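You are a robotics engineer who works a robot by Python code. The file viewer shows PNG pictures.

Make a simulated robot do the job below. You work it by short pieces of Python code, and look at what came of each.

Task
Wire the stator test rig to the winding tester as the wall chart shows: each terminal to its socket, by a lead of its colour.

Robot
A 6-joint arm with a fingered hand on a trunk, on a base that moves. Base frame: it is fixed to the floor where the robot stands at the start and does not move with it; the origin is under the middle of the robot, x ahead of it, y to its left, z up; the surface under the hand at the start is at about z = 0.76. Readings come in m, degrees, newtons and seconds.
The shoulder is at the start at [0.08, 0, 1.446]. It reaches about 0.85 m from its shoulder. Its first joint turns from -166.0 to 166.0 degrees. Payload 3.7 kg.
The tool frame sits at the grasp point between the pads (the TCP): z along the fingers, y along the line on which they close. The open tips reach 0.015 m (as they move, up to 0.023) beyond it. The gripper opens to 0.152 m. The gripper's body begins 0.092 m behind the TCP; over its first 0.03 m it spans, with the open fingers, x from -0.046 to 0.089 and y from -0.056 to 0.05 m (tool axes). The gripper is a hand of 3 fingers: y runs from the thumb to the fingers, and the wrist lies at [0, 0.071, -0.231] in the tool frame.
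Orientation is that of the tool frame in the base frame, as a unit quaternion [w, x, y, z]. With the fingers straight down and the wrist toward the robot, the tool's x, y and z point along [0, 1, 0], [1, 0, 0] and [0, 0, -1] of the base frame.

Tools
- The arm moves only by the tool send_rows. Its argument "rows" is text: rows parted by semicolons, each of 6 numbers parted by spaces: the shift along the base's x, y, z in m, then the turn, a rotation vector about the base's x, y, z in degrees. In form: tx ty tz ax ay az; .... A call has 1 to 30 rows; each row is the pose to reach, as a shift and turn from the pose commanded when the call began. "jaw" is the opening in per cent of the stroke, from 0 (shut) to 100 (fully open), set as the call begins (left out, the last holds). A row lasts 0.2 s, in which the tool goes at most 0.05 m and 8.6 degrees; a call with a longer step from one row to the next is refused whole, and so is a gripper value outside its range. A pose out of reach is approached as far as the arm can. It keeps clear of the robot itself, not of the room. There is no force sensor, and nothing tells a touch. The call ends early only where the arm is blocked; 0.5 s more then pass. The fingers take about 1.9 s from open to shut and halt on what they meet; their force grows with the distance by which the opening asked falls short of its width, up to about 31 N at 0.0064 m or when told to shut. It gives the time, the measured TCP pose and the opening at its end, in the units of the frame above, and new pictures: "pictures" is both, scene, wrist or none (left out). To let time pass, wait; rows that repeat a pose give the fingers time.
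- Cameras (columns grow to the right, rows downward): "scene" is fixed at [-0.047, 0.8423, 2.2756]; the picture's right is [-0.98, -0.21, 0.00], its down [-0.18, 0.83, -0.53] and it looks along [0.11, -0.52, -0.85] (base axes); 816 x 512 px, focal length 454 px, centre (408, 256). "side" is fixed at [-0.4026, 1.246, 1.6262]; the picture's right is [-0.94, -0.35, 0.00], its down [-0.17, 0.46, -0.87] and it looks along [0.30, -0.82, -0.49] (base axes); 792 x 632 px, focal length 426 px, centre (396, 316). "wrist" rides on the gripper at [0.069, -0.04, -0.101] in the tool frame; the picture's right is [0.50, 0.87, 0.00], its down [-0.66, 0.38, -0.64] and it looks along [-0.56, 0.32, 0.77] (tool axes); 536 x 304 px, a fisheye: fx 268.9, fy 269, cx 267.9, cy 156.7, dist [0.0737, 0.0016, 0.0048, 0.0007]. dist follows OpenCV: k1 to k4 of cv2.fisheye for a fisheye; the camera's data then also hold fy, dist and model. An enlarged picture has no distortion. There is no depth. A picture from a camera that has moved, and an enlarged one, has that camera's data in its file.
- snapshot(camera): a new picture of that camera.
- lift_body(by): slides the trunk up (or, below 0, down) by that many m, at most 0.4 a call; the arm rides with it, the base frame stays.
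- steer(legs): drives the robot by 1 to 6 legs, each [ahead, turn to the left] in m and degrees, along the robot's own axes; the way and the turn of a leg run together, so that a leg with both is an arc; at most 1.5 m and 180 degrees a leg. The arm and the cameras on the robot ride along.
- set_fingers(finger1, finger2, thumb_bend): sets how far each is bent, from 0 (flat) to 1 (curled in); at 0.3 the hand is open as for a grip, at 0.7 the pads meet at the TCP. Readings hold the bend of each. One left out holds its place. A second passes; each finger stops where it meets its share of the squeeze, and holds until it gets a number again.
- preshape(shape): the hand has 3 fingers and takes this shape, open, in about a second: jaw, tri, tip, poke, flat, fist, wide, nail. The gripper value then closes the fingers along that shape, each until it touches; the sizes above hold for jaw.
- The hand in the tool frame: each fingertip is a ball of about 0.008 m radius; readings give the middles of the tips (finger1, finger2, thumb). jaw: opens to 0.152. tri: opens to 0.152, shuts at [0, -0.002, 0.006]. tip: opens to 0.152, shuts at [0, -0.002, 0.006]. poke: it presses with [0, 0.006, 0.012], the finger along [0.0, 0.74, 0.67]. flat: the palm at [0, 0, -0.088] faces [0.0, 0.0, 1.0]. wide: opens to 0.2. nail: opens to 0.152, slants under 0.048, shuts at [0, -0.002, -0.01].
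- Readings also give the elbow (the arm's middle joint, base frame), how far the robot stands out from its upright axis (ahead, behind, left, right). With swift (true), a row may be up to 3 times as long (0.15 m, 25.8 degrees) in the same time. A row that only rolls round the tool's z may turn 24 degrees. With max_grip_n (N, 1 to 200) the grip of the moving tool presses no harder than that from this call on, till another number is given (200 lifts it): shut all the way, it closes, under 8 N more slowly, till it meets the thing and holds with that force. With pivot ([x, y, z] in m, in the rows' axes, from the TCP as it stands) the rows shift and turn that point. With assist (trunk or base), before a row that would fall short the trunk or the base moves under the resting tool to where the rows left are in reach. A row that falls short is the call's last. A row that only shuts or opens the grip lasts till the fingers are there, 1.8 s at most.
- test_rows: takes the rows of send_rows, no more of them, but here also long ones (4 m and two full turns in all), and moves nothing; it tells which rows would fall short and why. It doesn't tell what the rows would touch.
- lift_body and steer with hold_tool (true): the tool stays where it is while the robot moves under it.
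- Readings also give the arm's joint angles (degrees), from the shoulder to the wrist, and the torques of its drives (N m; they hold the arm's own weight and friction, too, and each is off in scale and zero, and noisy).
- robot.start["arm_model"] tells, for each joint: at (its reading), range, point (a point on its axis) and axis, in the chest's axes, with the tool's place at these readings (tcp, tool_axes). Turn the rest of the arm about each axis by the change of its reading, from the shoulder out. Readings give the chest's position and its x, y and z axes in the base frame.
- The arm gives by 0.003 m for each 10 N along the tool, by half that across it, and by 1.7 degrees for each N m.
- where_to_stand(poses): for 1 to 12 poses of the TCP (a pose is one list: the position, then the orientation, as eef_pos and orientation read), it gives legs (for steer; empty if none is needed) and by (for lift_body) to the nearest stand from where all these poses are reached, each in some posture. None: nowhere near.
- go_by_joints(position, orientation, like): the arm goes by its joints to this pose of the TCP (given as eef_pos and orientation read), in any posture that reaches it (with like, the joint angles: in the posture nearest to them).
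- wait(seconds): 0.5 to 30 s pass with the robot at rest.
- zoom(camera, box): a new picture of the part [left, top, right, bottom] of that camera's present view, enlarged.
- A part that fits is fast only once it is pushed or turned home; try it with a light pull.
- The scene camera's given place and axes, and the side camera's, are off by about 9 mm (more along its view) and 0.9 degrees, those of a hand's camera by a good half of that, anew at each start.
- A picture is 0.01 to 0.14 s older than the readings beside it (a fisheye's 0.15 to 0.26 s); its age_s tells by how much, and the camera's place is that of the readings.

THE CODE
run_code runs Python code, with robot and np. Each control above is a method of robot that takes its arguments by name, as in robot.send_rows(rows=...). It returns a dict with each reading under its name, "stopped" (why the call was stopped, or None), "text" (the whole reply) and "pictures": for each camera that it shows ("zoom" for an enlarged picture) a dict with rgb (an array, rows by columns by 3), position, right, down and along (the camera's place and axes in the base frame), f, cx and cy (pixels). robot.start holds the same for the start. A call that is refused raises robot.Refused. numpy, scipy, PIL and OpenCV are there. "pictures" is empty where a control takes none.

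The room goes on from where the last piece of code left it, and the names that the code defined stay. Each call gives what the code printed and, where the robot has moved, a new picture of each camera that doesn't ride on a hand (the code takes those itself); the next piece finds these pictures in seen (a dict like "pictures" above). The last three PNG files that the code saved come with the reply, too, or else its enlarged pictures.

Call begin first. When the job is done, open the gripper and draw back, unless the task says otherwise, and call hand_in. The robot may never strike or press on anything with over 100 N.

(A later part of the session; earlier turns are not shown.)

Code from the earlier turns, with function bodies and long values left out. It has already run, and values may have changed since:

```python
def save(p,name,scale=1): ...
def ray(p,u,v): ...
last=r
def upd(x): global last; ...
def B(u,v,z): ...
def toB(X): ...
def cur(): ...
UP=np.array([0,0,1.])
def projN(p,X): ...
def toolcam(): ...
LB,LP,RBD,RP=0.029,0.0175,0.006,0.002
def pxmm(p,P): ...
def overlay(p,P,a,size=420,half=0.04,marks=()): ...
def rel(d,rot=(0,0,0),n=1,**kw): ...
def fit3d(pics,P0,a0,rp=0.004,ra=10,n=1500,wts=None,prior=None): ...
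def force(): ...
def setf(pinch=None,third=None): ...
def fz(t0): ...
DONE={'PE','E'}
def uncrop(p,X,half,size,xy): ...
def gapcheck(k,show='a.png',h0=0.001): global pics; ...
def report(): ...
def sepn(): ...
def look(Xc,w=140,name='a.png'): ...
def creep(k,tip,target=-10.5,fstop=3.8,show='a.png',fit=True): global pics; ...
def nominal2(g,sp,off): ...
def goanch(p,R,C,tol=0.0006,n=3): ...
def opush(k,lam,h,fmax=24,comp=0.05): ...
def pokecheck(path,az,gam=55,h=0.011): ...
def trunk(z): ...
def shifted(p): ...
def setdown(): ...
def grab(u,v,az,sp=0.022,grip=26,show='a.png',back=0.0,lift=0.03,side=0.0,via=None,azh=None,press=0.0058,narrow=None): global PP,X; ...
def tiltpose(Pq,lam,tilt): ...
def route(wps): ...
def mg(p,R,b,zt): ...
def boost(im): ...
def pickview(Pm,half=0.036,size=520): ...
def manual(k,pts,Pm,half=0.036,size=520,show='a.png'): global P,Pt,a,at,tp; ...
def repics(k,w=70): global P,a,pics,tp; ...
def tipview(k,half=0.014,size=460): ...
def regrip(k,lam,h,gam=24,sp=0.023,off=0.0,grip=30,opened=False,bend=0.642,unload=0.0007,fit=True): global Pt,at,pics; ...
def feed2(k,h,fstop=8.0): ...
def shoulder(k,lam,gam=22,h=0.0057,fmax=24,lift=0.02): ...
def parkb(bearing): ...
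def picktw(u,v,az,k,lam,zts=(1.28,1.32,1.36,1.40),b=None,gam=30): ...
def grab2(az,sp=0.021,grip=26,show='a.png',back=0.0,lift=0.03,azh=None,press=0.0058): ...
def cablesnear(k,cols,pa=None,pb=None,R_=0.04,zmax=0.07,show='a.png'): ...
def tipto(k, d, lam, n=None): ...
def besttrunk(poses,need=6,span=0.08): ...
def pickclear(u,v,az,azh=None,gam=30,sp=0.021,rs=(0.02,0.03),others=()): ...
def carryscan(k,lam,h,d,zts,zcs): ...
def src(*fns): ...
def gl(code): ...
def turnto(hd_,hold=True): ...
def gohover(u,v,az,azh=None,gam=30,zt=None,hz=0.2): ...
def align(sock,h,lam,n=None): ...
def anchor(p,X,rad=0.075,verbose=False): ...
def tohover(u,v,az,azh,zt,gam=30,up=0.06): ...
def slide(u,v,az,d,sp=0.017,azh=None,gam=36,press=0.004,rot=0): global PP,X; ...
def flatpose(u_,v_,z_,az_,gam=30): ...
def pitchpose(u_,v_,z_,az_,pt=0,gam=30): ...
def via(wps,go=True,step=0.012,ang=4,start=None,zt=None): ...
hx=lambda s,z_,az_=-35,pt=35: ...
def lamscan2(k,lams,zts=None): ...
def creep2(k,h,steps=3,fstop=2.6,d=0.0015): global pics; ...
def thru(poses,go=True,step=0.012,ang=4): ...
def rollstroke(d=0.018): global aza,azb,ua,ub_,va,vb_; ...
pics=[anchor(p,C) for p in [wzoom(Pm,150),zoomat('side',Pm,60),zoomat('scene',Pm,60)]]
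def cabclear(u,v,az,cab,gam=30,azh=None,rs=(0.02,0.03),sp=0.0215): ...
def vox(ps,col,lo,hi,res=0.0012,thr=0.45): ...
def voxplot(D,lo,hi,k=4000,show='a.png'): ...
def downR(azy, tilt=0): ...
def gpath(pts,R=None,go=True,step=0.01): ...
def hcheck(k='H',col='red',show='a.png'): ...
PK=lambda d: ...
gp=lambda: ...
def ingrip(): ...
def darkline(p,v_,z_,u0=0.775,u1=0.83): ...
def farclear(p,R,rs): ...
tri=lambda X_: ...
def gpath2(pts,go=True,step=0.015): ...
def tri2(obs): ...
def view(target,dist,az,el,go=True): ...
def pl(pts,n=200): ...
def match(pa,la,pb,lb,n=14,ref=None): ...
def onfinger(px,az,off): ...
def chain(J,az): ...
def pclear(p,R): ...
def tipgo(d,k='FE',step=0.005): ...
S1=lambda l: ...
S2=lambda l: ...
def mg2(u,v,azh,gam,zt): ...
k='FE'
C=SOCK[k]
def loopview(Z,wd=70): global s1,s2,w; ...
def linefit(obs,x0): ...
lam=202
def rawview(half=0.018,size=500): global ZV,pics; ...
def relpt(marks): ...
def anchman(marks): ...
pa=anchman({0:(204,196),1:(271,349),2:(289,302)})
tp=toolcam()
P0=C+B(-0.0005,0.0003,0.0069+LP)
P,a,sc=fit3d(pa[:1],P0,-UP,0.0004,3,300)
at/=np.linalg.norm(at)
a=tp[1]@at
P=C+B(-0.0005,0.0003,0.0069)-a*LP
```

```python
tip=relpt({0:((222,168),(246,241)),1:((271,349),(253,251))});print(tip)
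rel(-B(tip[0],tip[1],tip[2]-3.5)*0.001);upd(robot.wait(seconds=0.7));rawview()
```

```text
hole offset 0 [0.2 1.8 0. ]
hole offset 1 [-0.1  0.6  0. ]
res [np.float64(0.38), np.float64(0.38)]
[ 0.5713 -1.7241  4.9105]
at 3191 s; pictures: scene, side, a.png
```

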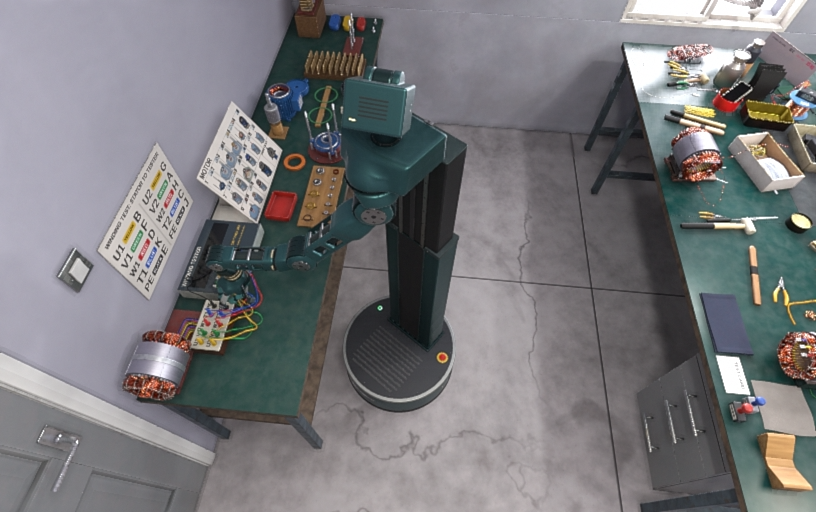

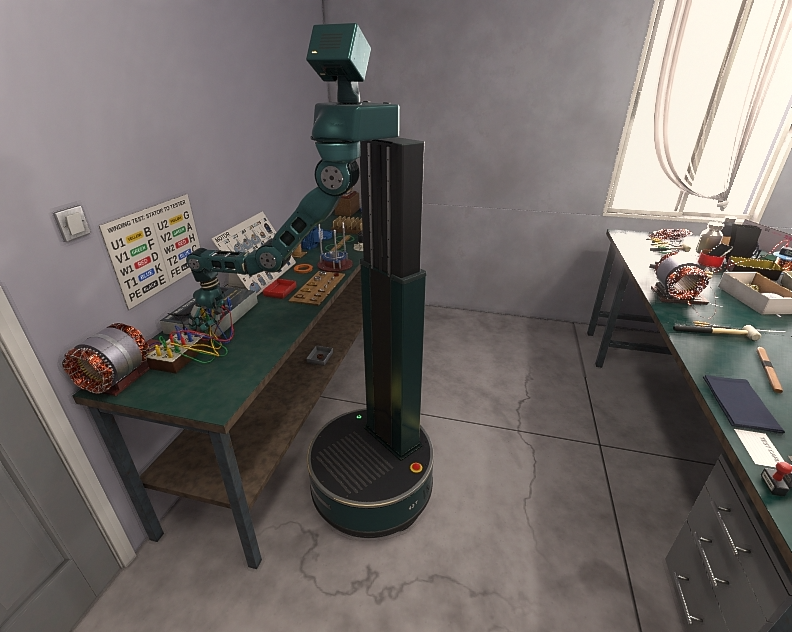

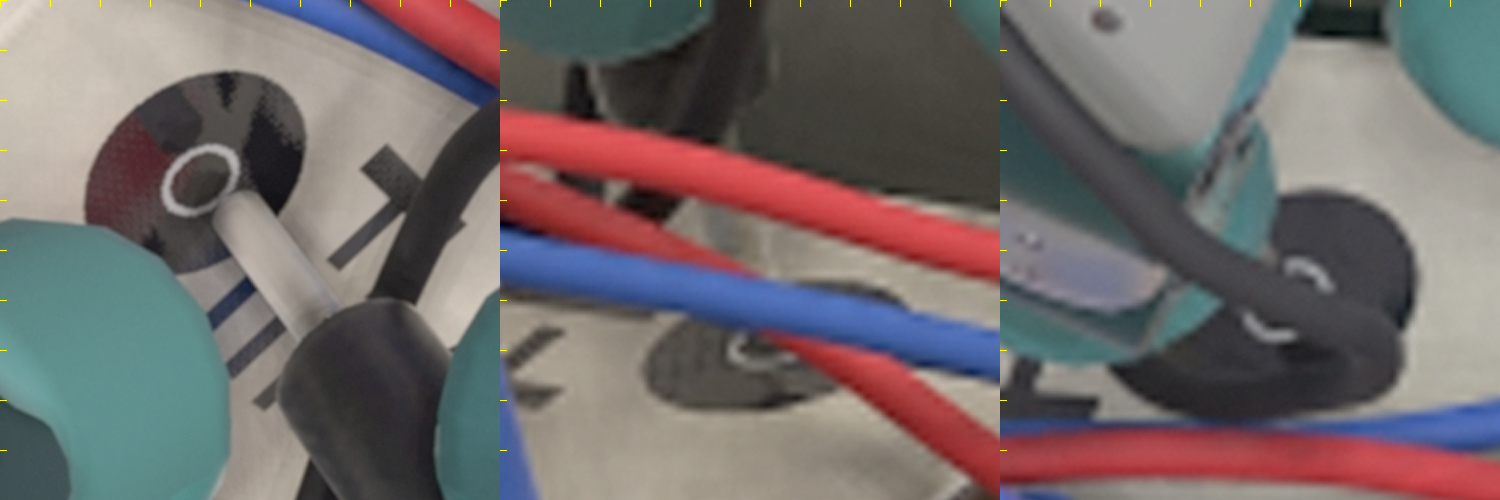

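```python
for yy in (266,276,286): print(relpt({0:((201,180),(240,218)),1:((271,349),(240+(yy-240)*0.19,yy))}).round(2))
pa=anchman({0:(201,180),1:(271,349),2:(289,302)})
for p in pa[:2]:
    c=projN(p,ZV[0]);kk=500/(2*18*pxmm(p,ZV[0]))
    print([tuple(((projN(p,C+UP*z_)-projN(p,C))*kk).round(0)) for z_ in (0.004,0.0055,0.007,0.01)])
```

```text
hole offset 0 [-0.4  0.1  0. ]
hole offset 1 [-0.1  0.6  0. ]
res [np.float64(0.62), np.float64(0.62)]
[-1.18  1.06  5.42]
hole offset 0 [-0.4  0.1  0. ]
hole offset 1 [-0.1  0.6  0. ]
res [np.float64(0.35), np.float64(0.35)]
[-0.75  0.92  4.62]
hole offset 0 [-0.4  0.1  0. ]
hole offset 1 [-0.1  0.6  0. ]
res [np.float64(0.07), np.float64(0.07)]
[-0.32  0.78  3.83]
[(np.float64(23.0), np.float64(33.0)), (np.float64(32.0), np.float64(45.0)), (np.float64(41.0), np.float64(58.0)), (np.float64(60.0), np.float64(83.0))]
[(np.float64(-13.0), np.float64(-47.0)), (np.float64(-17.0), np.float64(-65.0)), (np.float64(-22.0), np.float64(-82.0)), (np.float64(-32.0), np.float64(-118.0))]
at 3191 s; pictures: none, as the robot has not moved
```

```python
rel(B(0.0002,-0.0006,0));upd(robot.wait(seconds=0.7));rawview()
```

```text
at 3192 s; pictures: scene, side, a.png
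```

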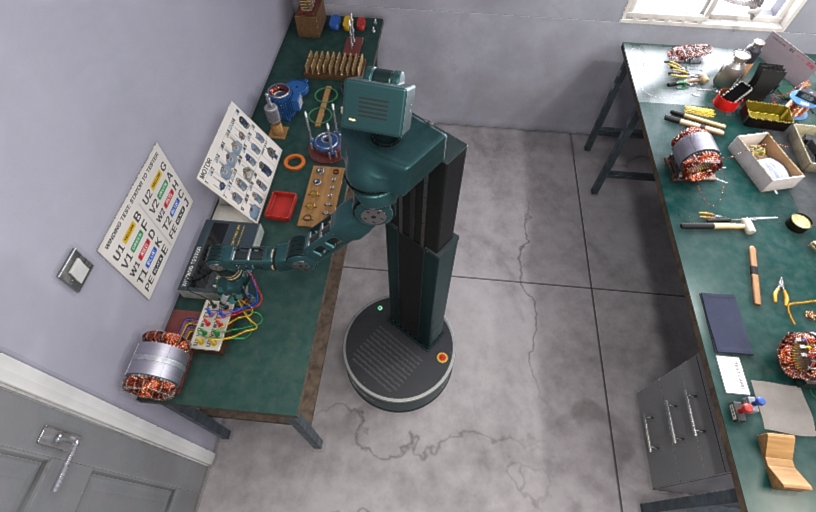

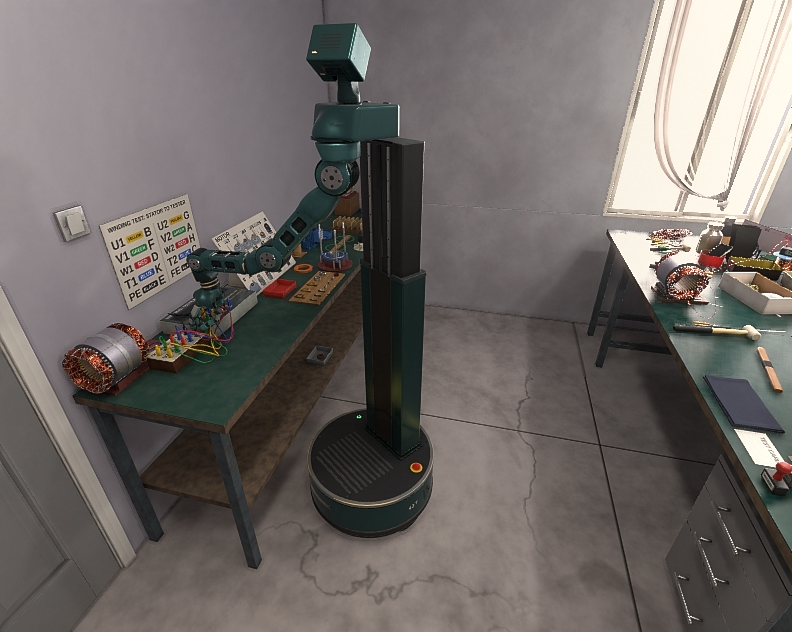

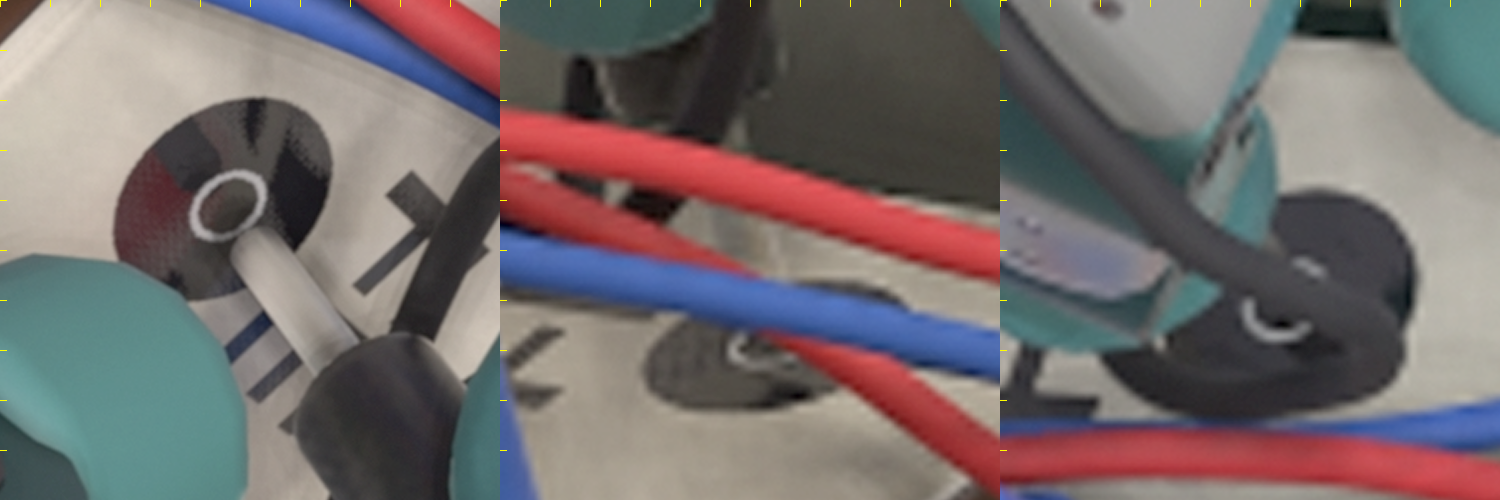

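```python
tip=relpt({0:((229,205),(257,253)),1:((271,349),(255,281))});print(tip)
tp=toolcam();h=creep(k,tip*np.array([0.6,0.6,1]),target=-6.5,fstop=3.0,show='b.png');rawview()
```

```text
hole offset 0 [3.3 0.1 0. ]
hole offset 1 [-0.1  0.6  0. ]
res [np.float64(0.07), np.float64(0.07)]
[ 0.1158 -0.3965  3.4741]
creep ['0.4/0.7N/23.3', '-2.3/-0.4N/23.3', '-4.1/0.3N/23.3', '-5.1/2.6N/23.3', '-6.3/4.5N/23.3']
gap 10.7 [-6.2  0.7] 0.27
at 3197 s; pictures: scene, side, b.png, a.png
```

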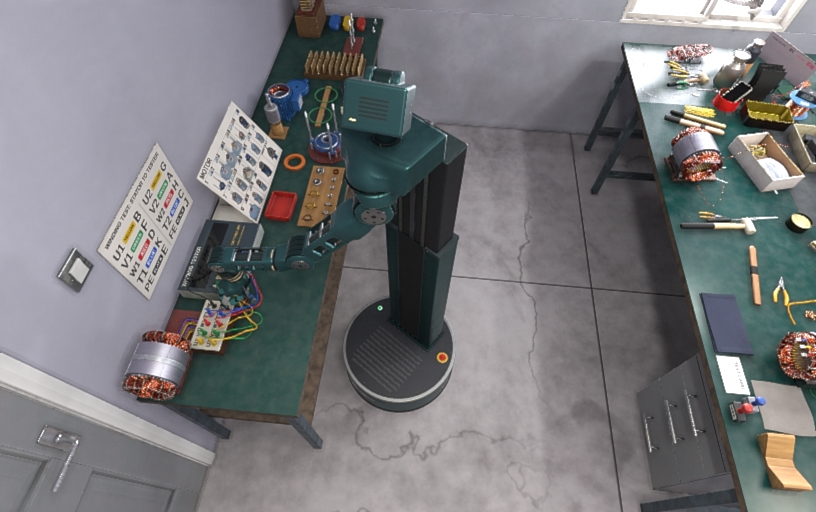

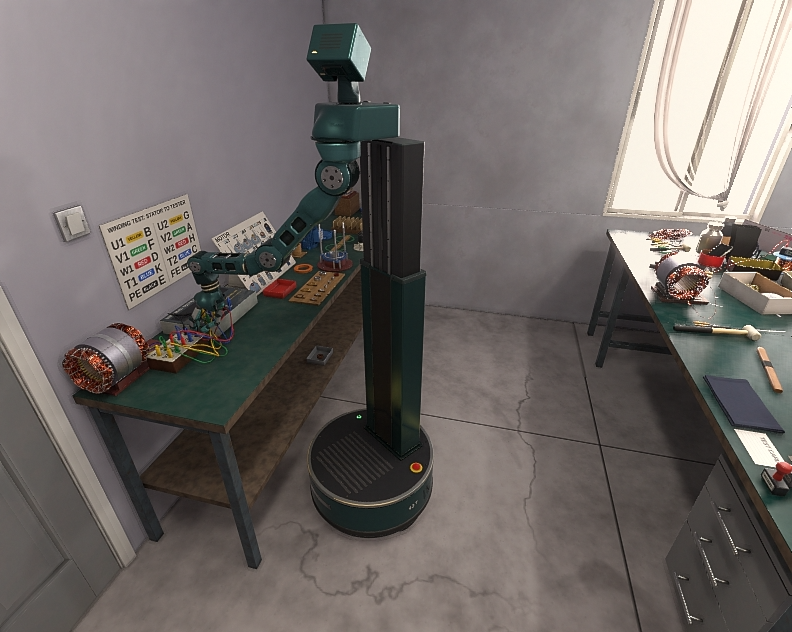

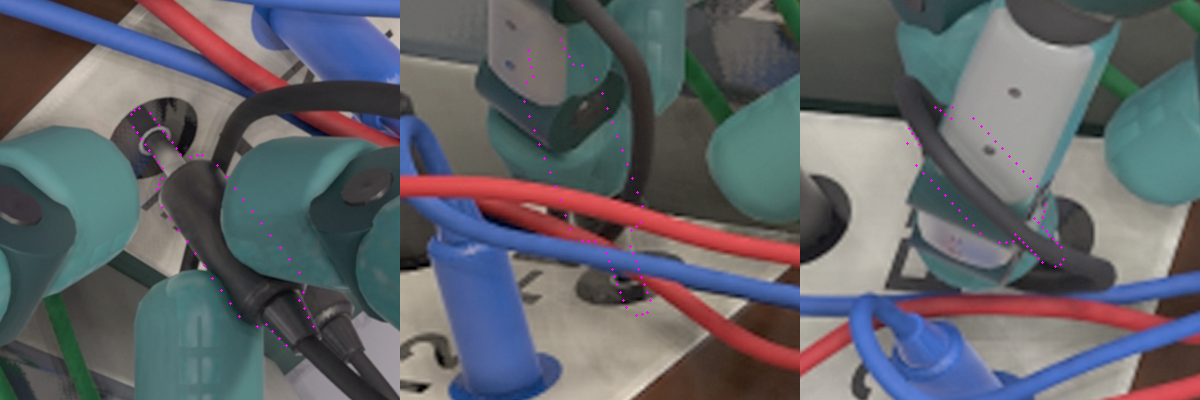

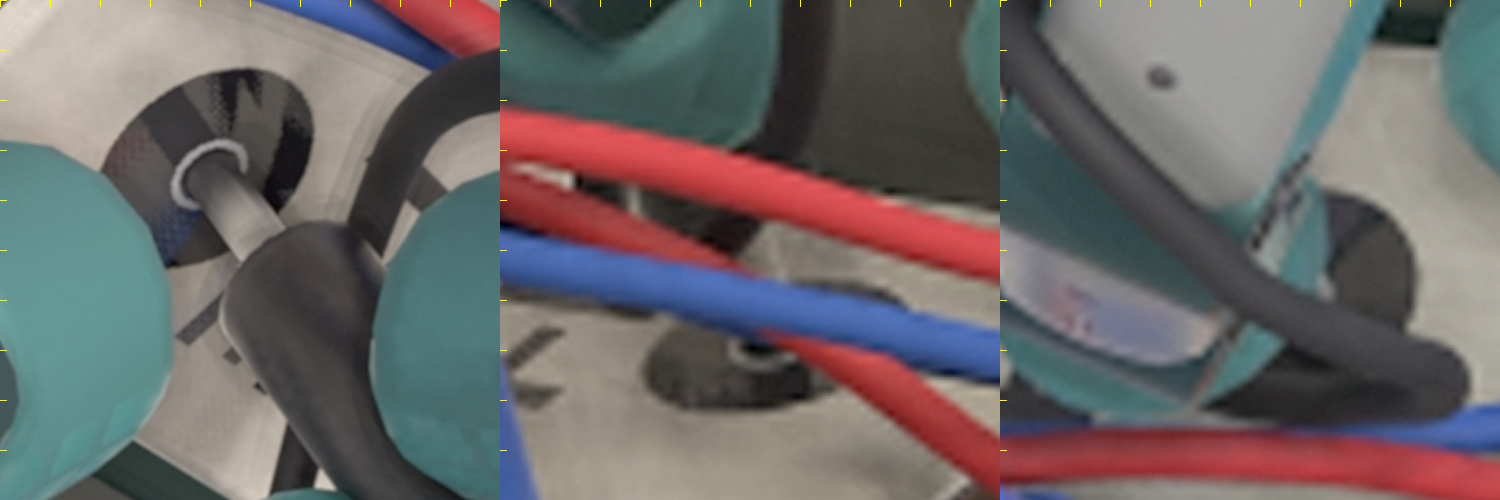

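```python
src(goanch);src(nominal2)
import dis,inspect
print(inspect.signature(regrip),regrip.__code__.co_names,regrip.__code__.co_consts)
t0=force()[1];z0=np.mean([toolcam()[0][2],cur()[0][2]])
rel([0,0,-0.0012]);upd(robot.wait(seconds=0.5));dz=np.mean([toolcam()[0][2],cur()[0][2]])-z0;print(dz,fz(t0),sepn())
rawview()
```

```text
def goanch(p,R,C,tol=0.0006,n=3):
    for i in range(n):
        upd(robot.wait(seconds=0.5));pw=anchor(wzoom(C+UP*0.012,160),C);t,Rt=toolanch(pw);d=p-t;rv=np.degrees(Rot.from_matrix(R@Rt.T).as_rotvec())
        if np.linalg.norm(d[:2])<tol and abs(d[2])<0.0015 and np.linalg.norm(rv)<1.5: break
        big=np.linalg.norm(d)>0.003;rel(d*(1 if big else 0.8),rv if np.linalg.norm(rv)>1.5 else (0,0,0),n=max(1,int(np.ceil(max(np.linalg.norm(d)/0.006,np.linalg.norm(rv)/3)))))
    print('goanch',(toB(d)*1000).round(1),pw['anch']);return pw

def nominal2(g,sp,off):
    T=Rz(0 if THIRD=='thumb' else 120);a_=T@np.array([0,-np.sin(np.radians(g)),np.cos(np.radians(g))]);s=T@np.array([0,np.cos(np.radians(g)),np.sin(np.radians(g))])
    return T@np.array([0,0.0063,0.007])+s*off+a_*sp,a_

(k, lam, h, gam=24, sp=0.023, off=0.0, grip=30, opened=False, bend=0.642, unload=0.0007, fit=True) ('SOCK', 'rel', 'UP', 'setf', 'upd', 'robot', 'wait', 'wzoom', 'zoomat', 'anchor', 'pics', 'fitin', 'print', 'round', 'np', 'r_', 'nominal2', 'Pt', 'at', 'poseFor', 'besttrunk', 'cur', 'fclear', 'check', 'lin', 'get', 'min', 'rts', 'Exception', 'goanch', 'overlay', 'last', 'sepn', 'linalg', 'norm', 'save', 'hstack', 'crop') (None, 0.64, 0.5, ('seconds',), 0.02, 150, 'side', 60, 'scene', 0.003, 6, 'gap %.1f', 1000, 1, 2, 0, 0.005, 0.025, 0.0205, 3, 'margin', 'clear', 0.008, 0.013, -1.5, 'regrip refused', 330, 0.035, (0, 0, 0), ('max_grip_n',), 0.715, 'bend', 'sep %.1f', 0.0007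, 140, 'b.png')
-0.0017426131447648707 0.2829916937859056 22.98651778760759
at 3198 s; pictures: scene, side, a.png
```

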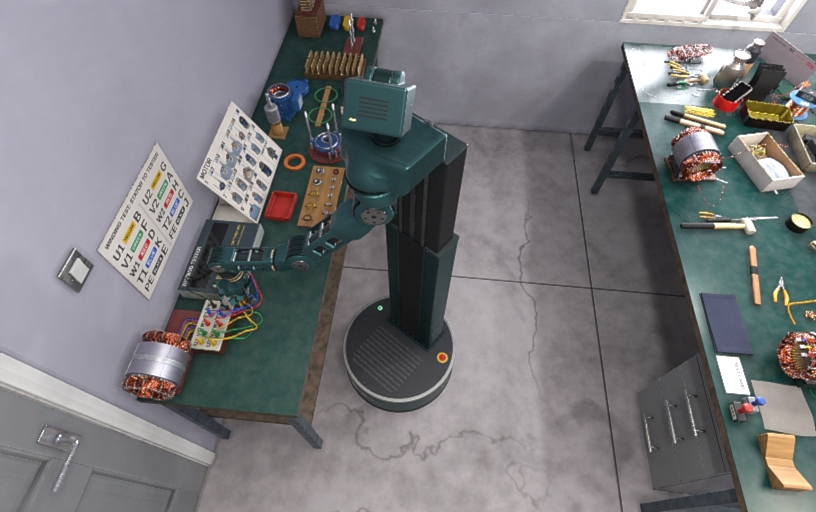

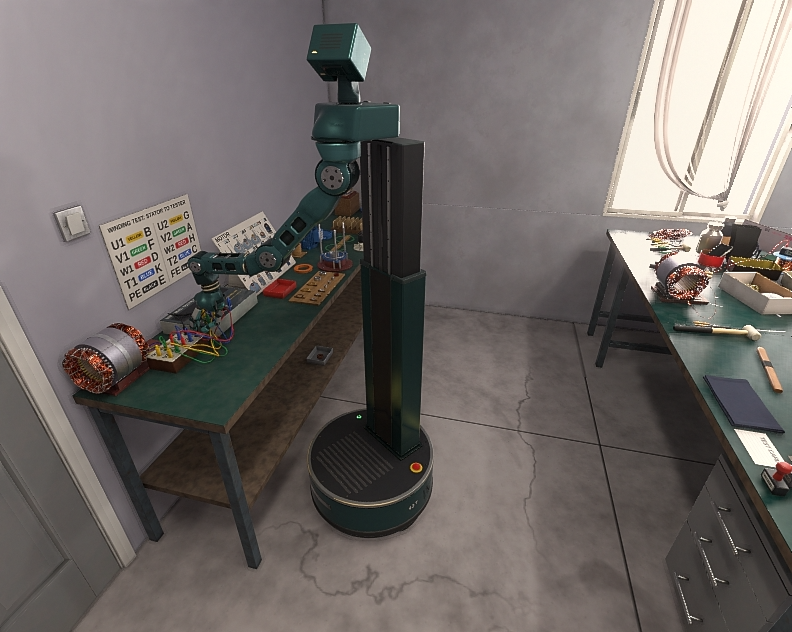

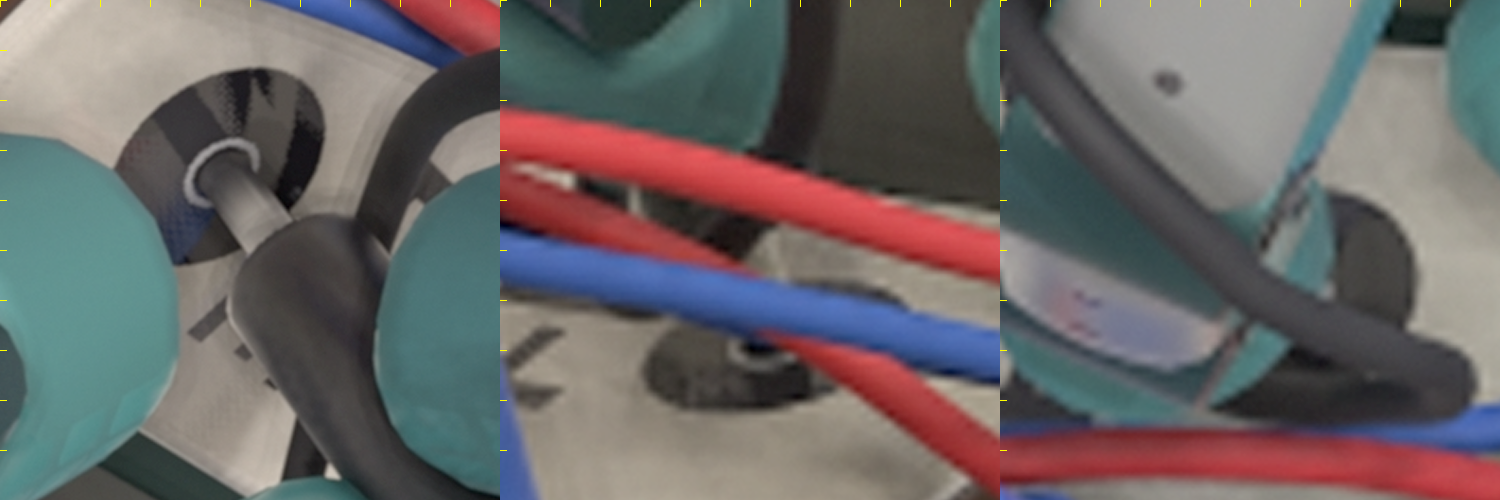

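```python
lam=205;h=0.012
h=regrip(k,lam,h,gam=26,sp=0.023,fit=False);print(h);rawview(0.025)
```

```text
clear (-0.3, 'T2') (4.2, 'T2') 7.4
goanch [ 0.3 -0.1 -0.9] 1
[0.66, 0.67, 0.65] sep 22.7
0.012
at 3205 s; pictures: scene, side, b.png, a.png
```

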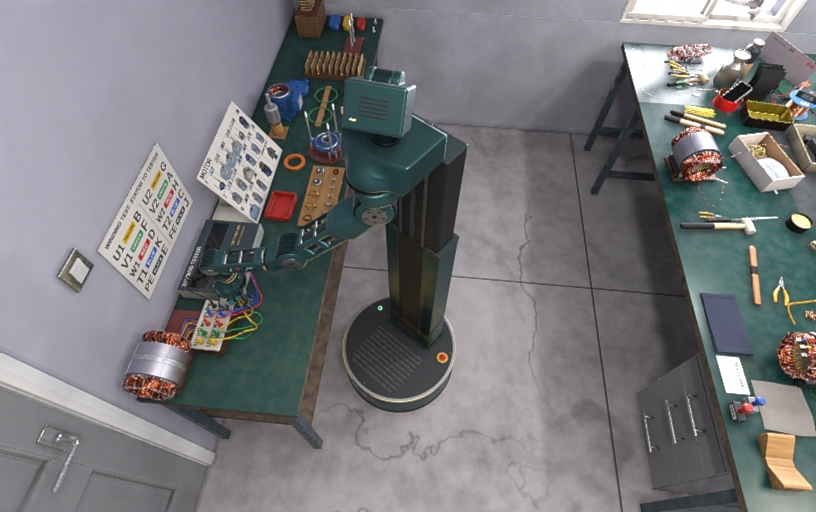

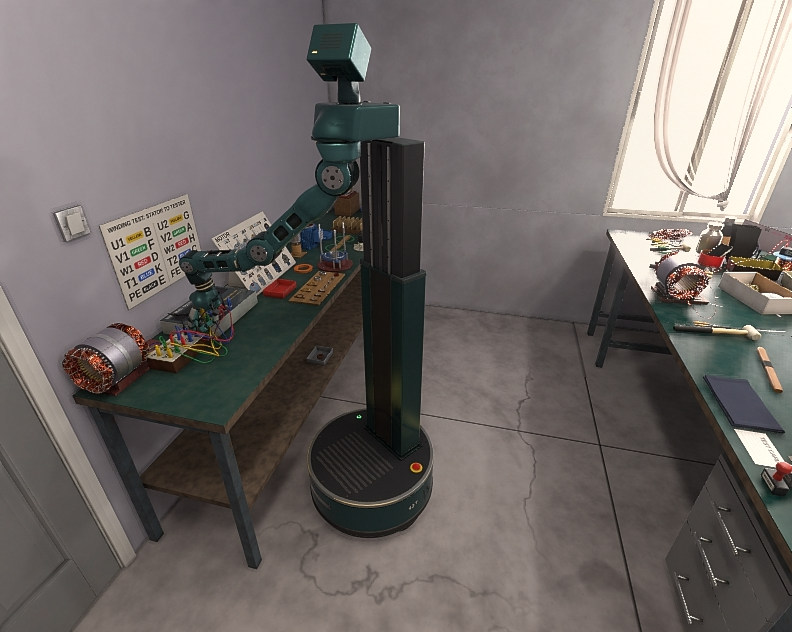

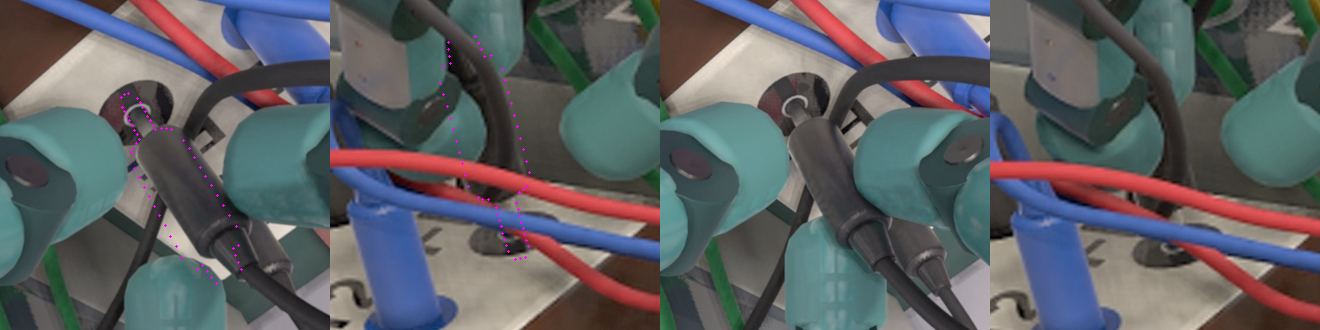

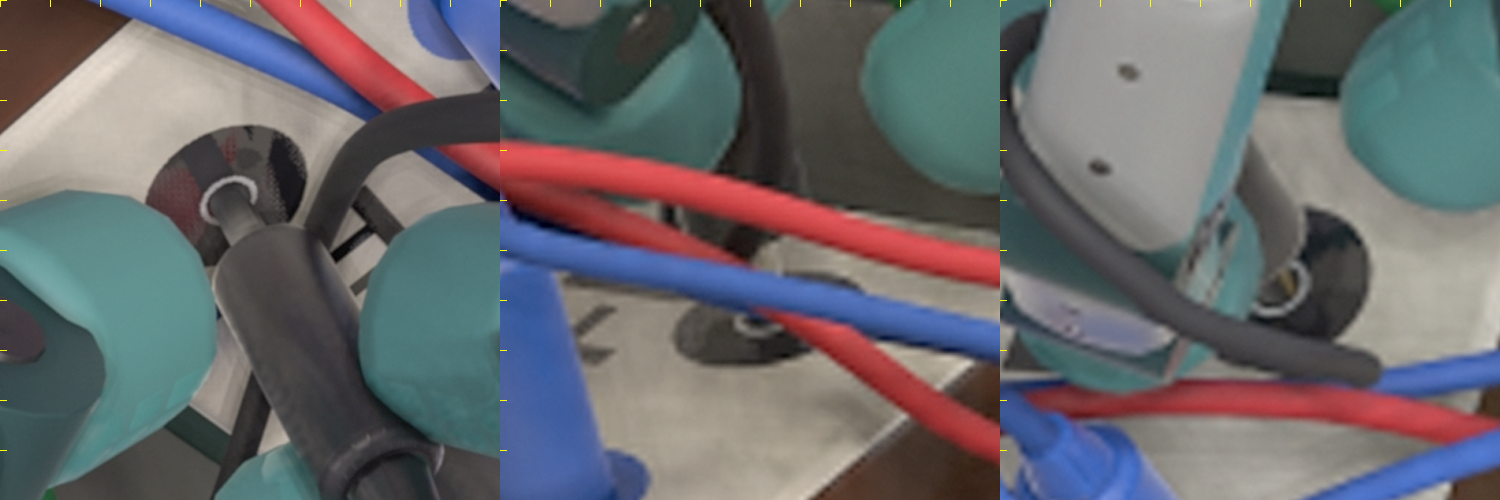

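```python
h=feed2(k,0.0115);print(h);upd(robot.wait(seconds=0.5));rawview(0.025)
```

```text
feed ['-2.1/-1.9N/22.7', '-4.9/0.1N/22.7', '-6.4/2.8N/22.7', '-7.9/6.9N/22.3']
0.003616443404378878
at 3209 s; pictures: scene, side, a.png
```

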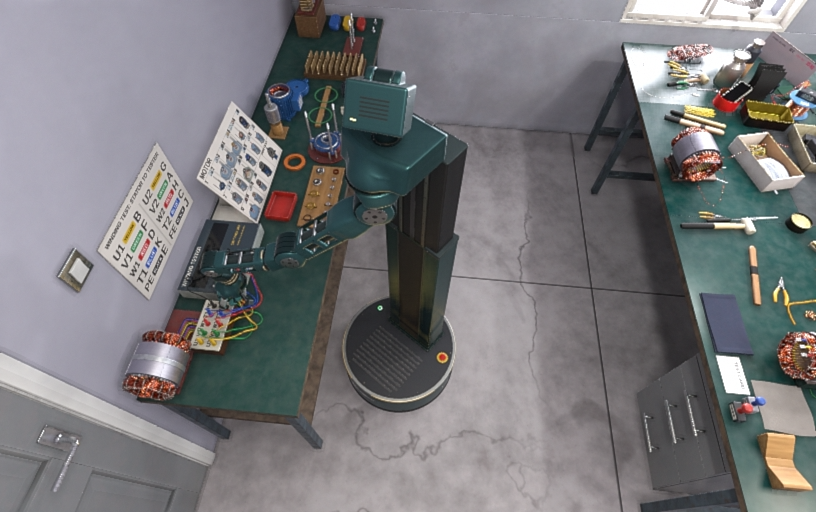

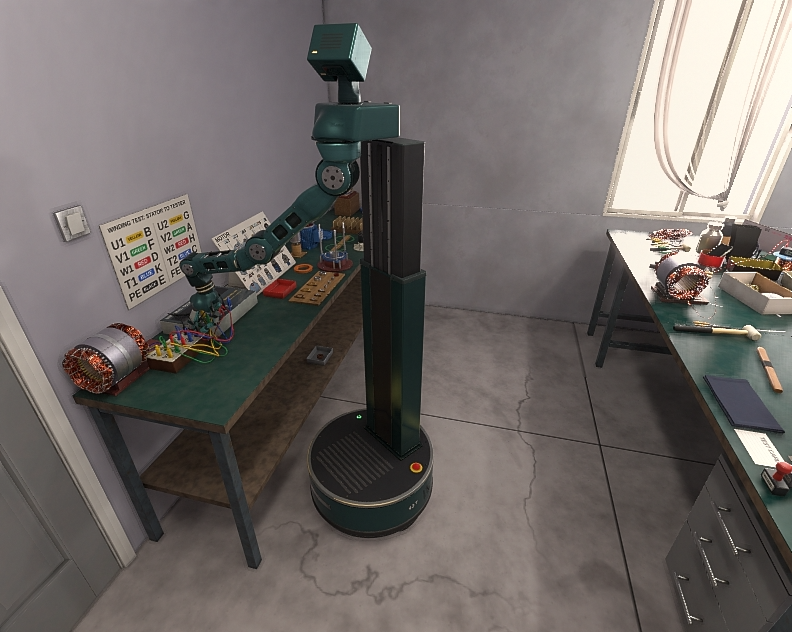

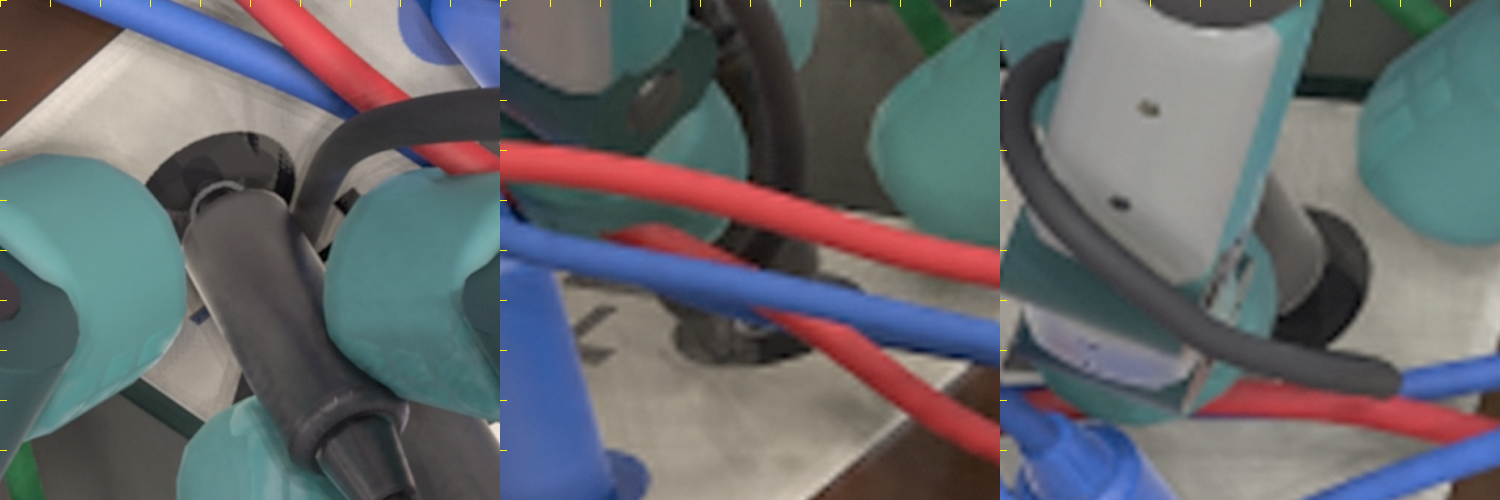

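```python
regrip(k,lam,0.0057,gam=22,sp=0.0345,off=0.0,unload=0.002,fit=False);rawview(0.025)
```

```text
trunk 1.353 [48.9, 40.1, 0.0, 49.9, -4.5, -103.1, -19.2]
clear (0.9, 'T2') (5.9, 'T2') 9.4
goanch [ 1.  -0.1  0.1] 1
[0.7, 0.7, 0.65] sep 13.8
at 3218 s; pictures: scene, side, b.png, a.png
```

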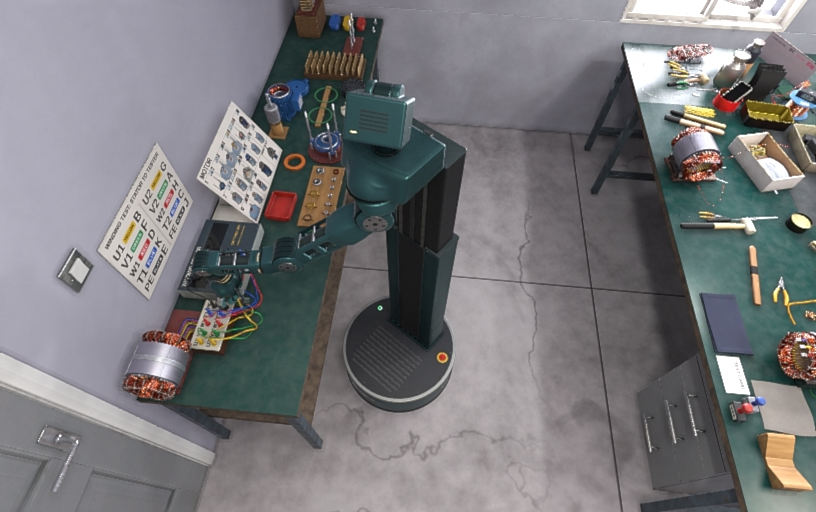

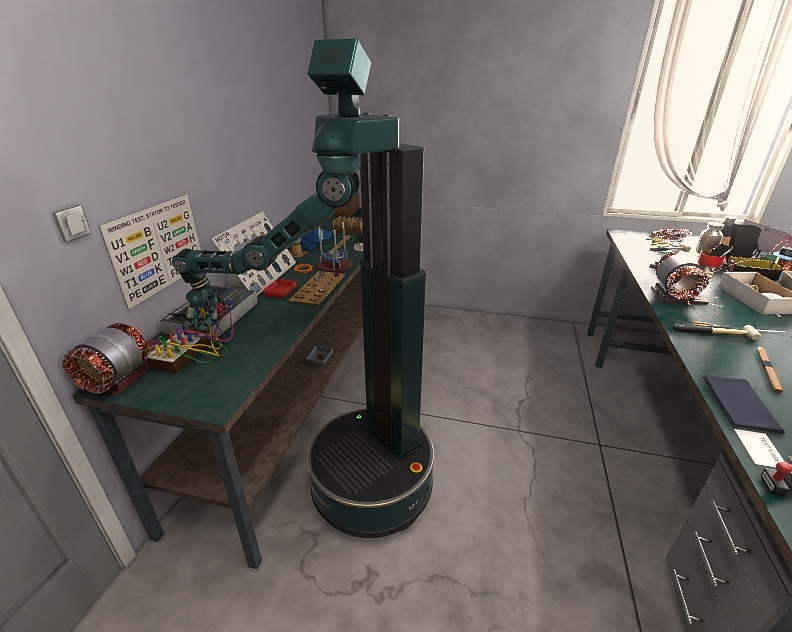

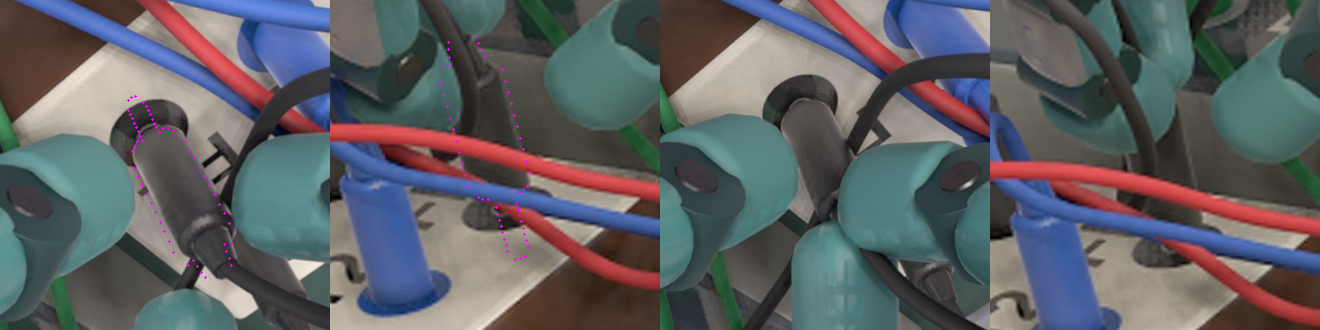

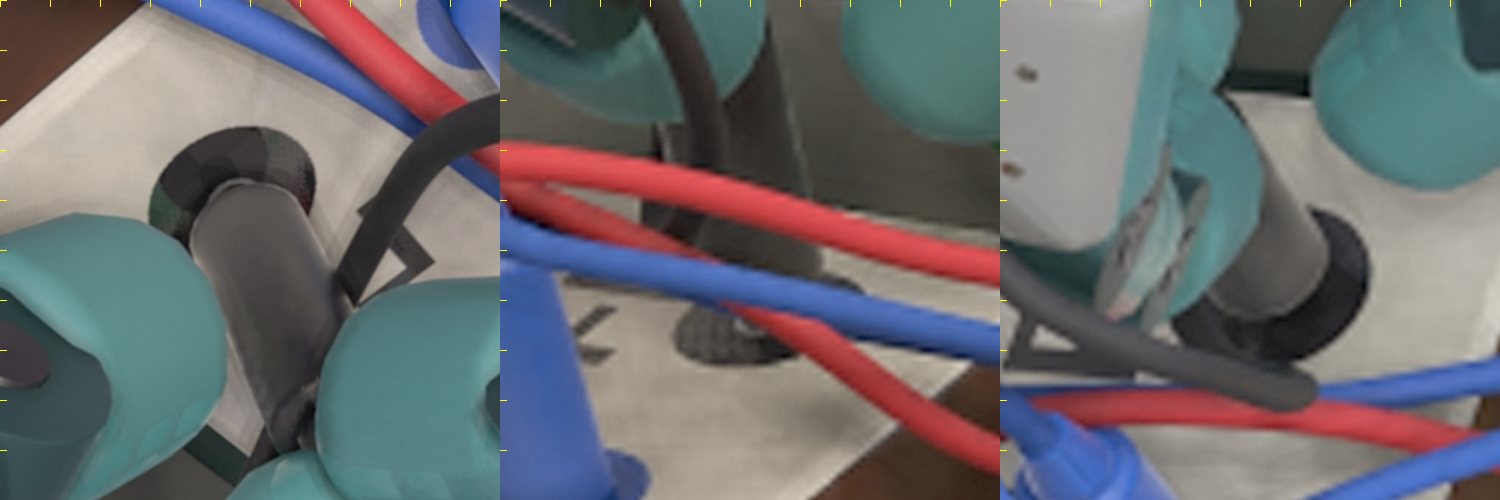

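```python
opush(k,lam,0.0062,fmax=24,comp=-0.04)
rel([0,0,0.004]);setf(0.642,0.64);upd(robot.wait(seconds=0.5));rel([0,0,0.01],n=2);h=gapcheck(k,show='b.png');rawview(0.025)
```

```text
3:2N/-1.7/0.1/13.2 6:7N/-2.7/0.1/13.2 9:9N/-5.7/0.6/13.7 12:9N/-8.7/1.4/14.5 15:18N/-7.4/1.1/14.4 18:25N/-6.6/-0.3/13.9 21:29N/-7.9/0.1/13.4
drop 6.5, unloaded F 8.6 z -6.2 [[0.0078, 0.005, 0.0065], [-0.0067, 0.0026, 0.0059], [0.0001, -0.0201, 0.0058]]
FE gap 1.0 [-0.5 -0.9] 0.26
at 3230 s; pictures: scene, side, b.png, a.png
```

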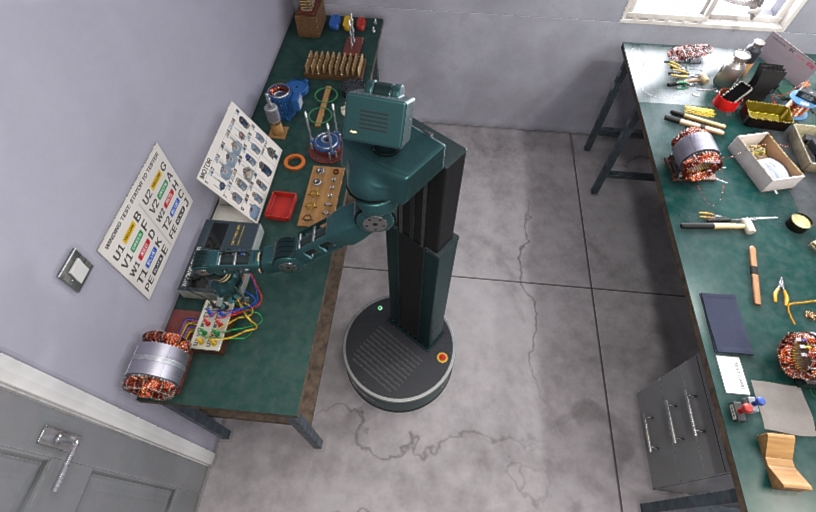

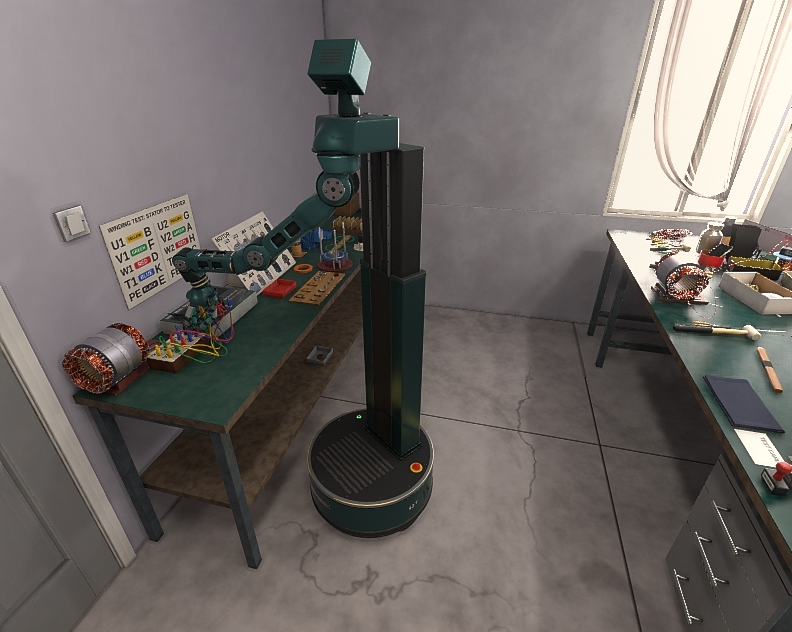

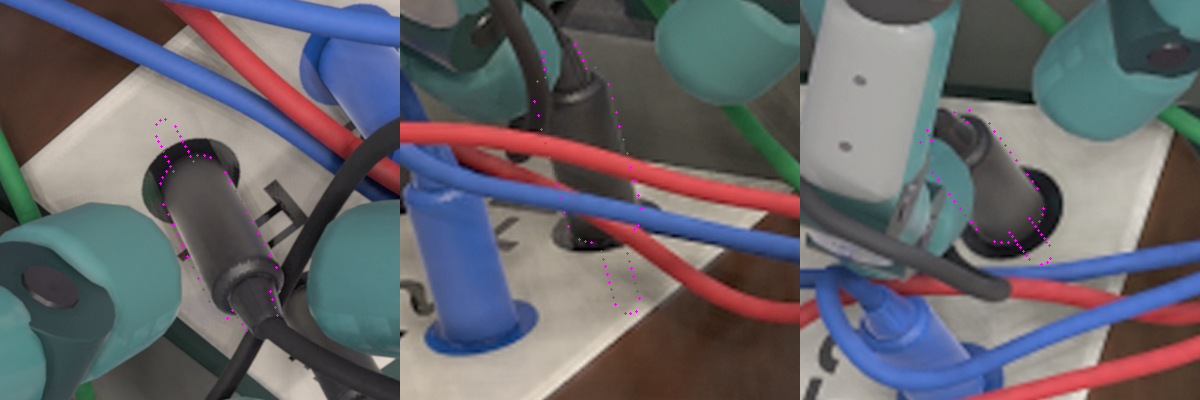

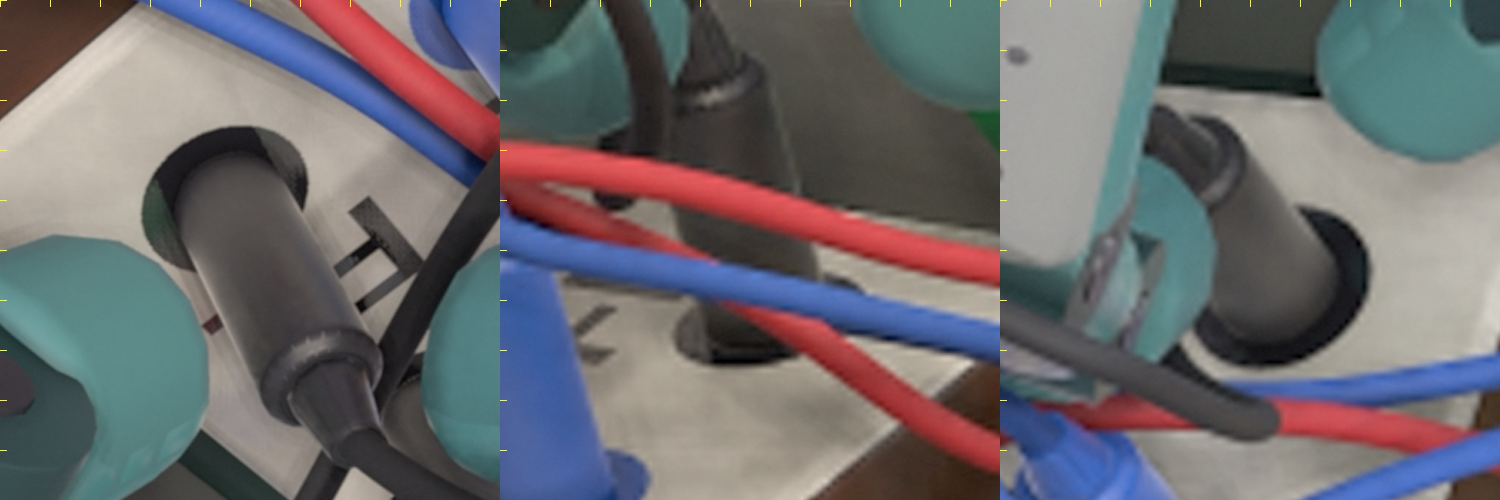

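```python
DONE.add('FE');t0=force()[1]
upd(robot.lift_body(by=0.02));upd(robot.wait(seconds=0.5));print(fz(t0),last['bend'])
look(C+UP*0.06,70,'b.png')
upd(robot.lift_body(by=0.02));upd(robot.wait(seconds=0.5));print(fz(t0),last['bend'])
look(C+UP*0.07,80,'a.png')
```

```text
0.9541884524861087 [0.64, 0.64, 0.64]
1.6007666253740633 [0.64, 0.64, 0.64]
at 3232 s; pictures: scene, side, b.png, a.png
```

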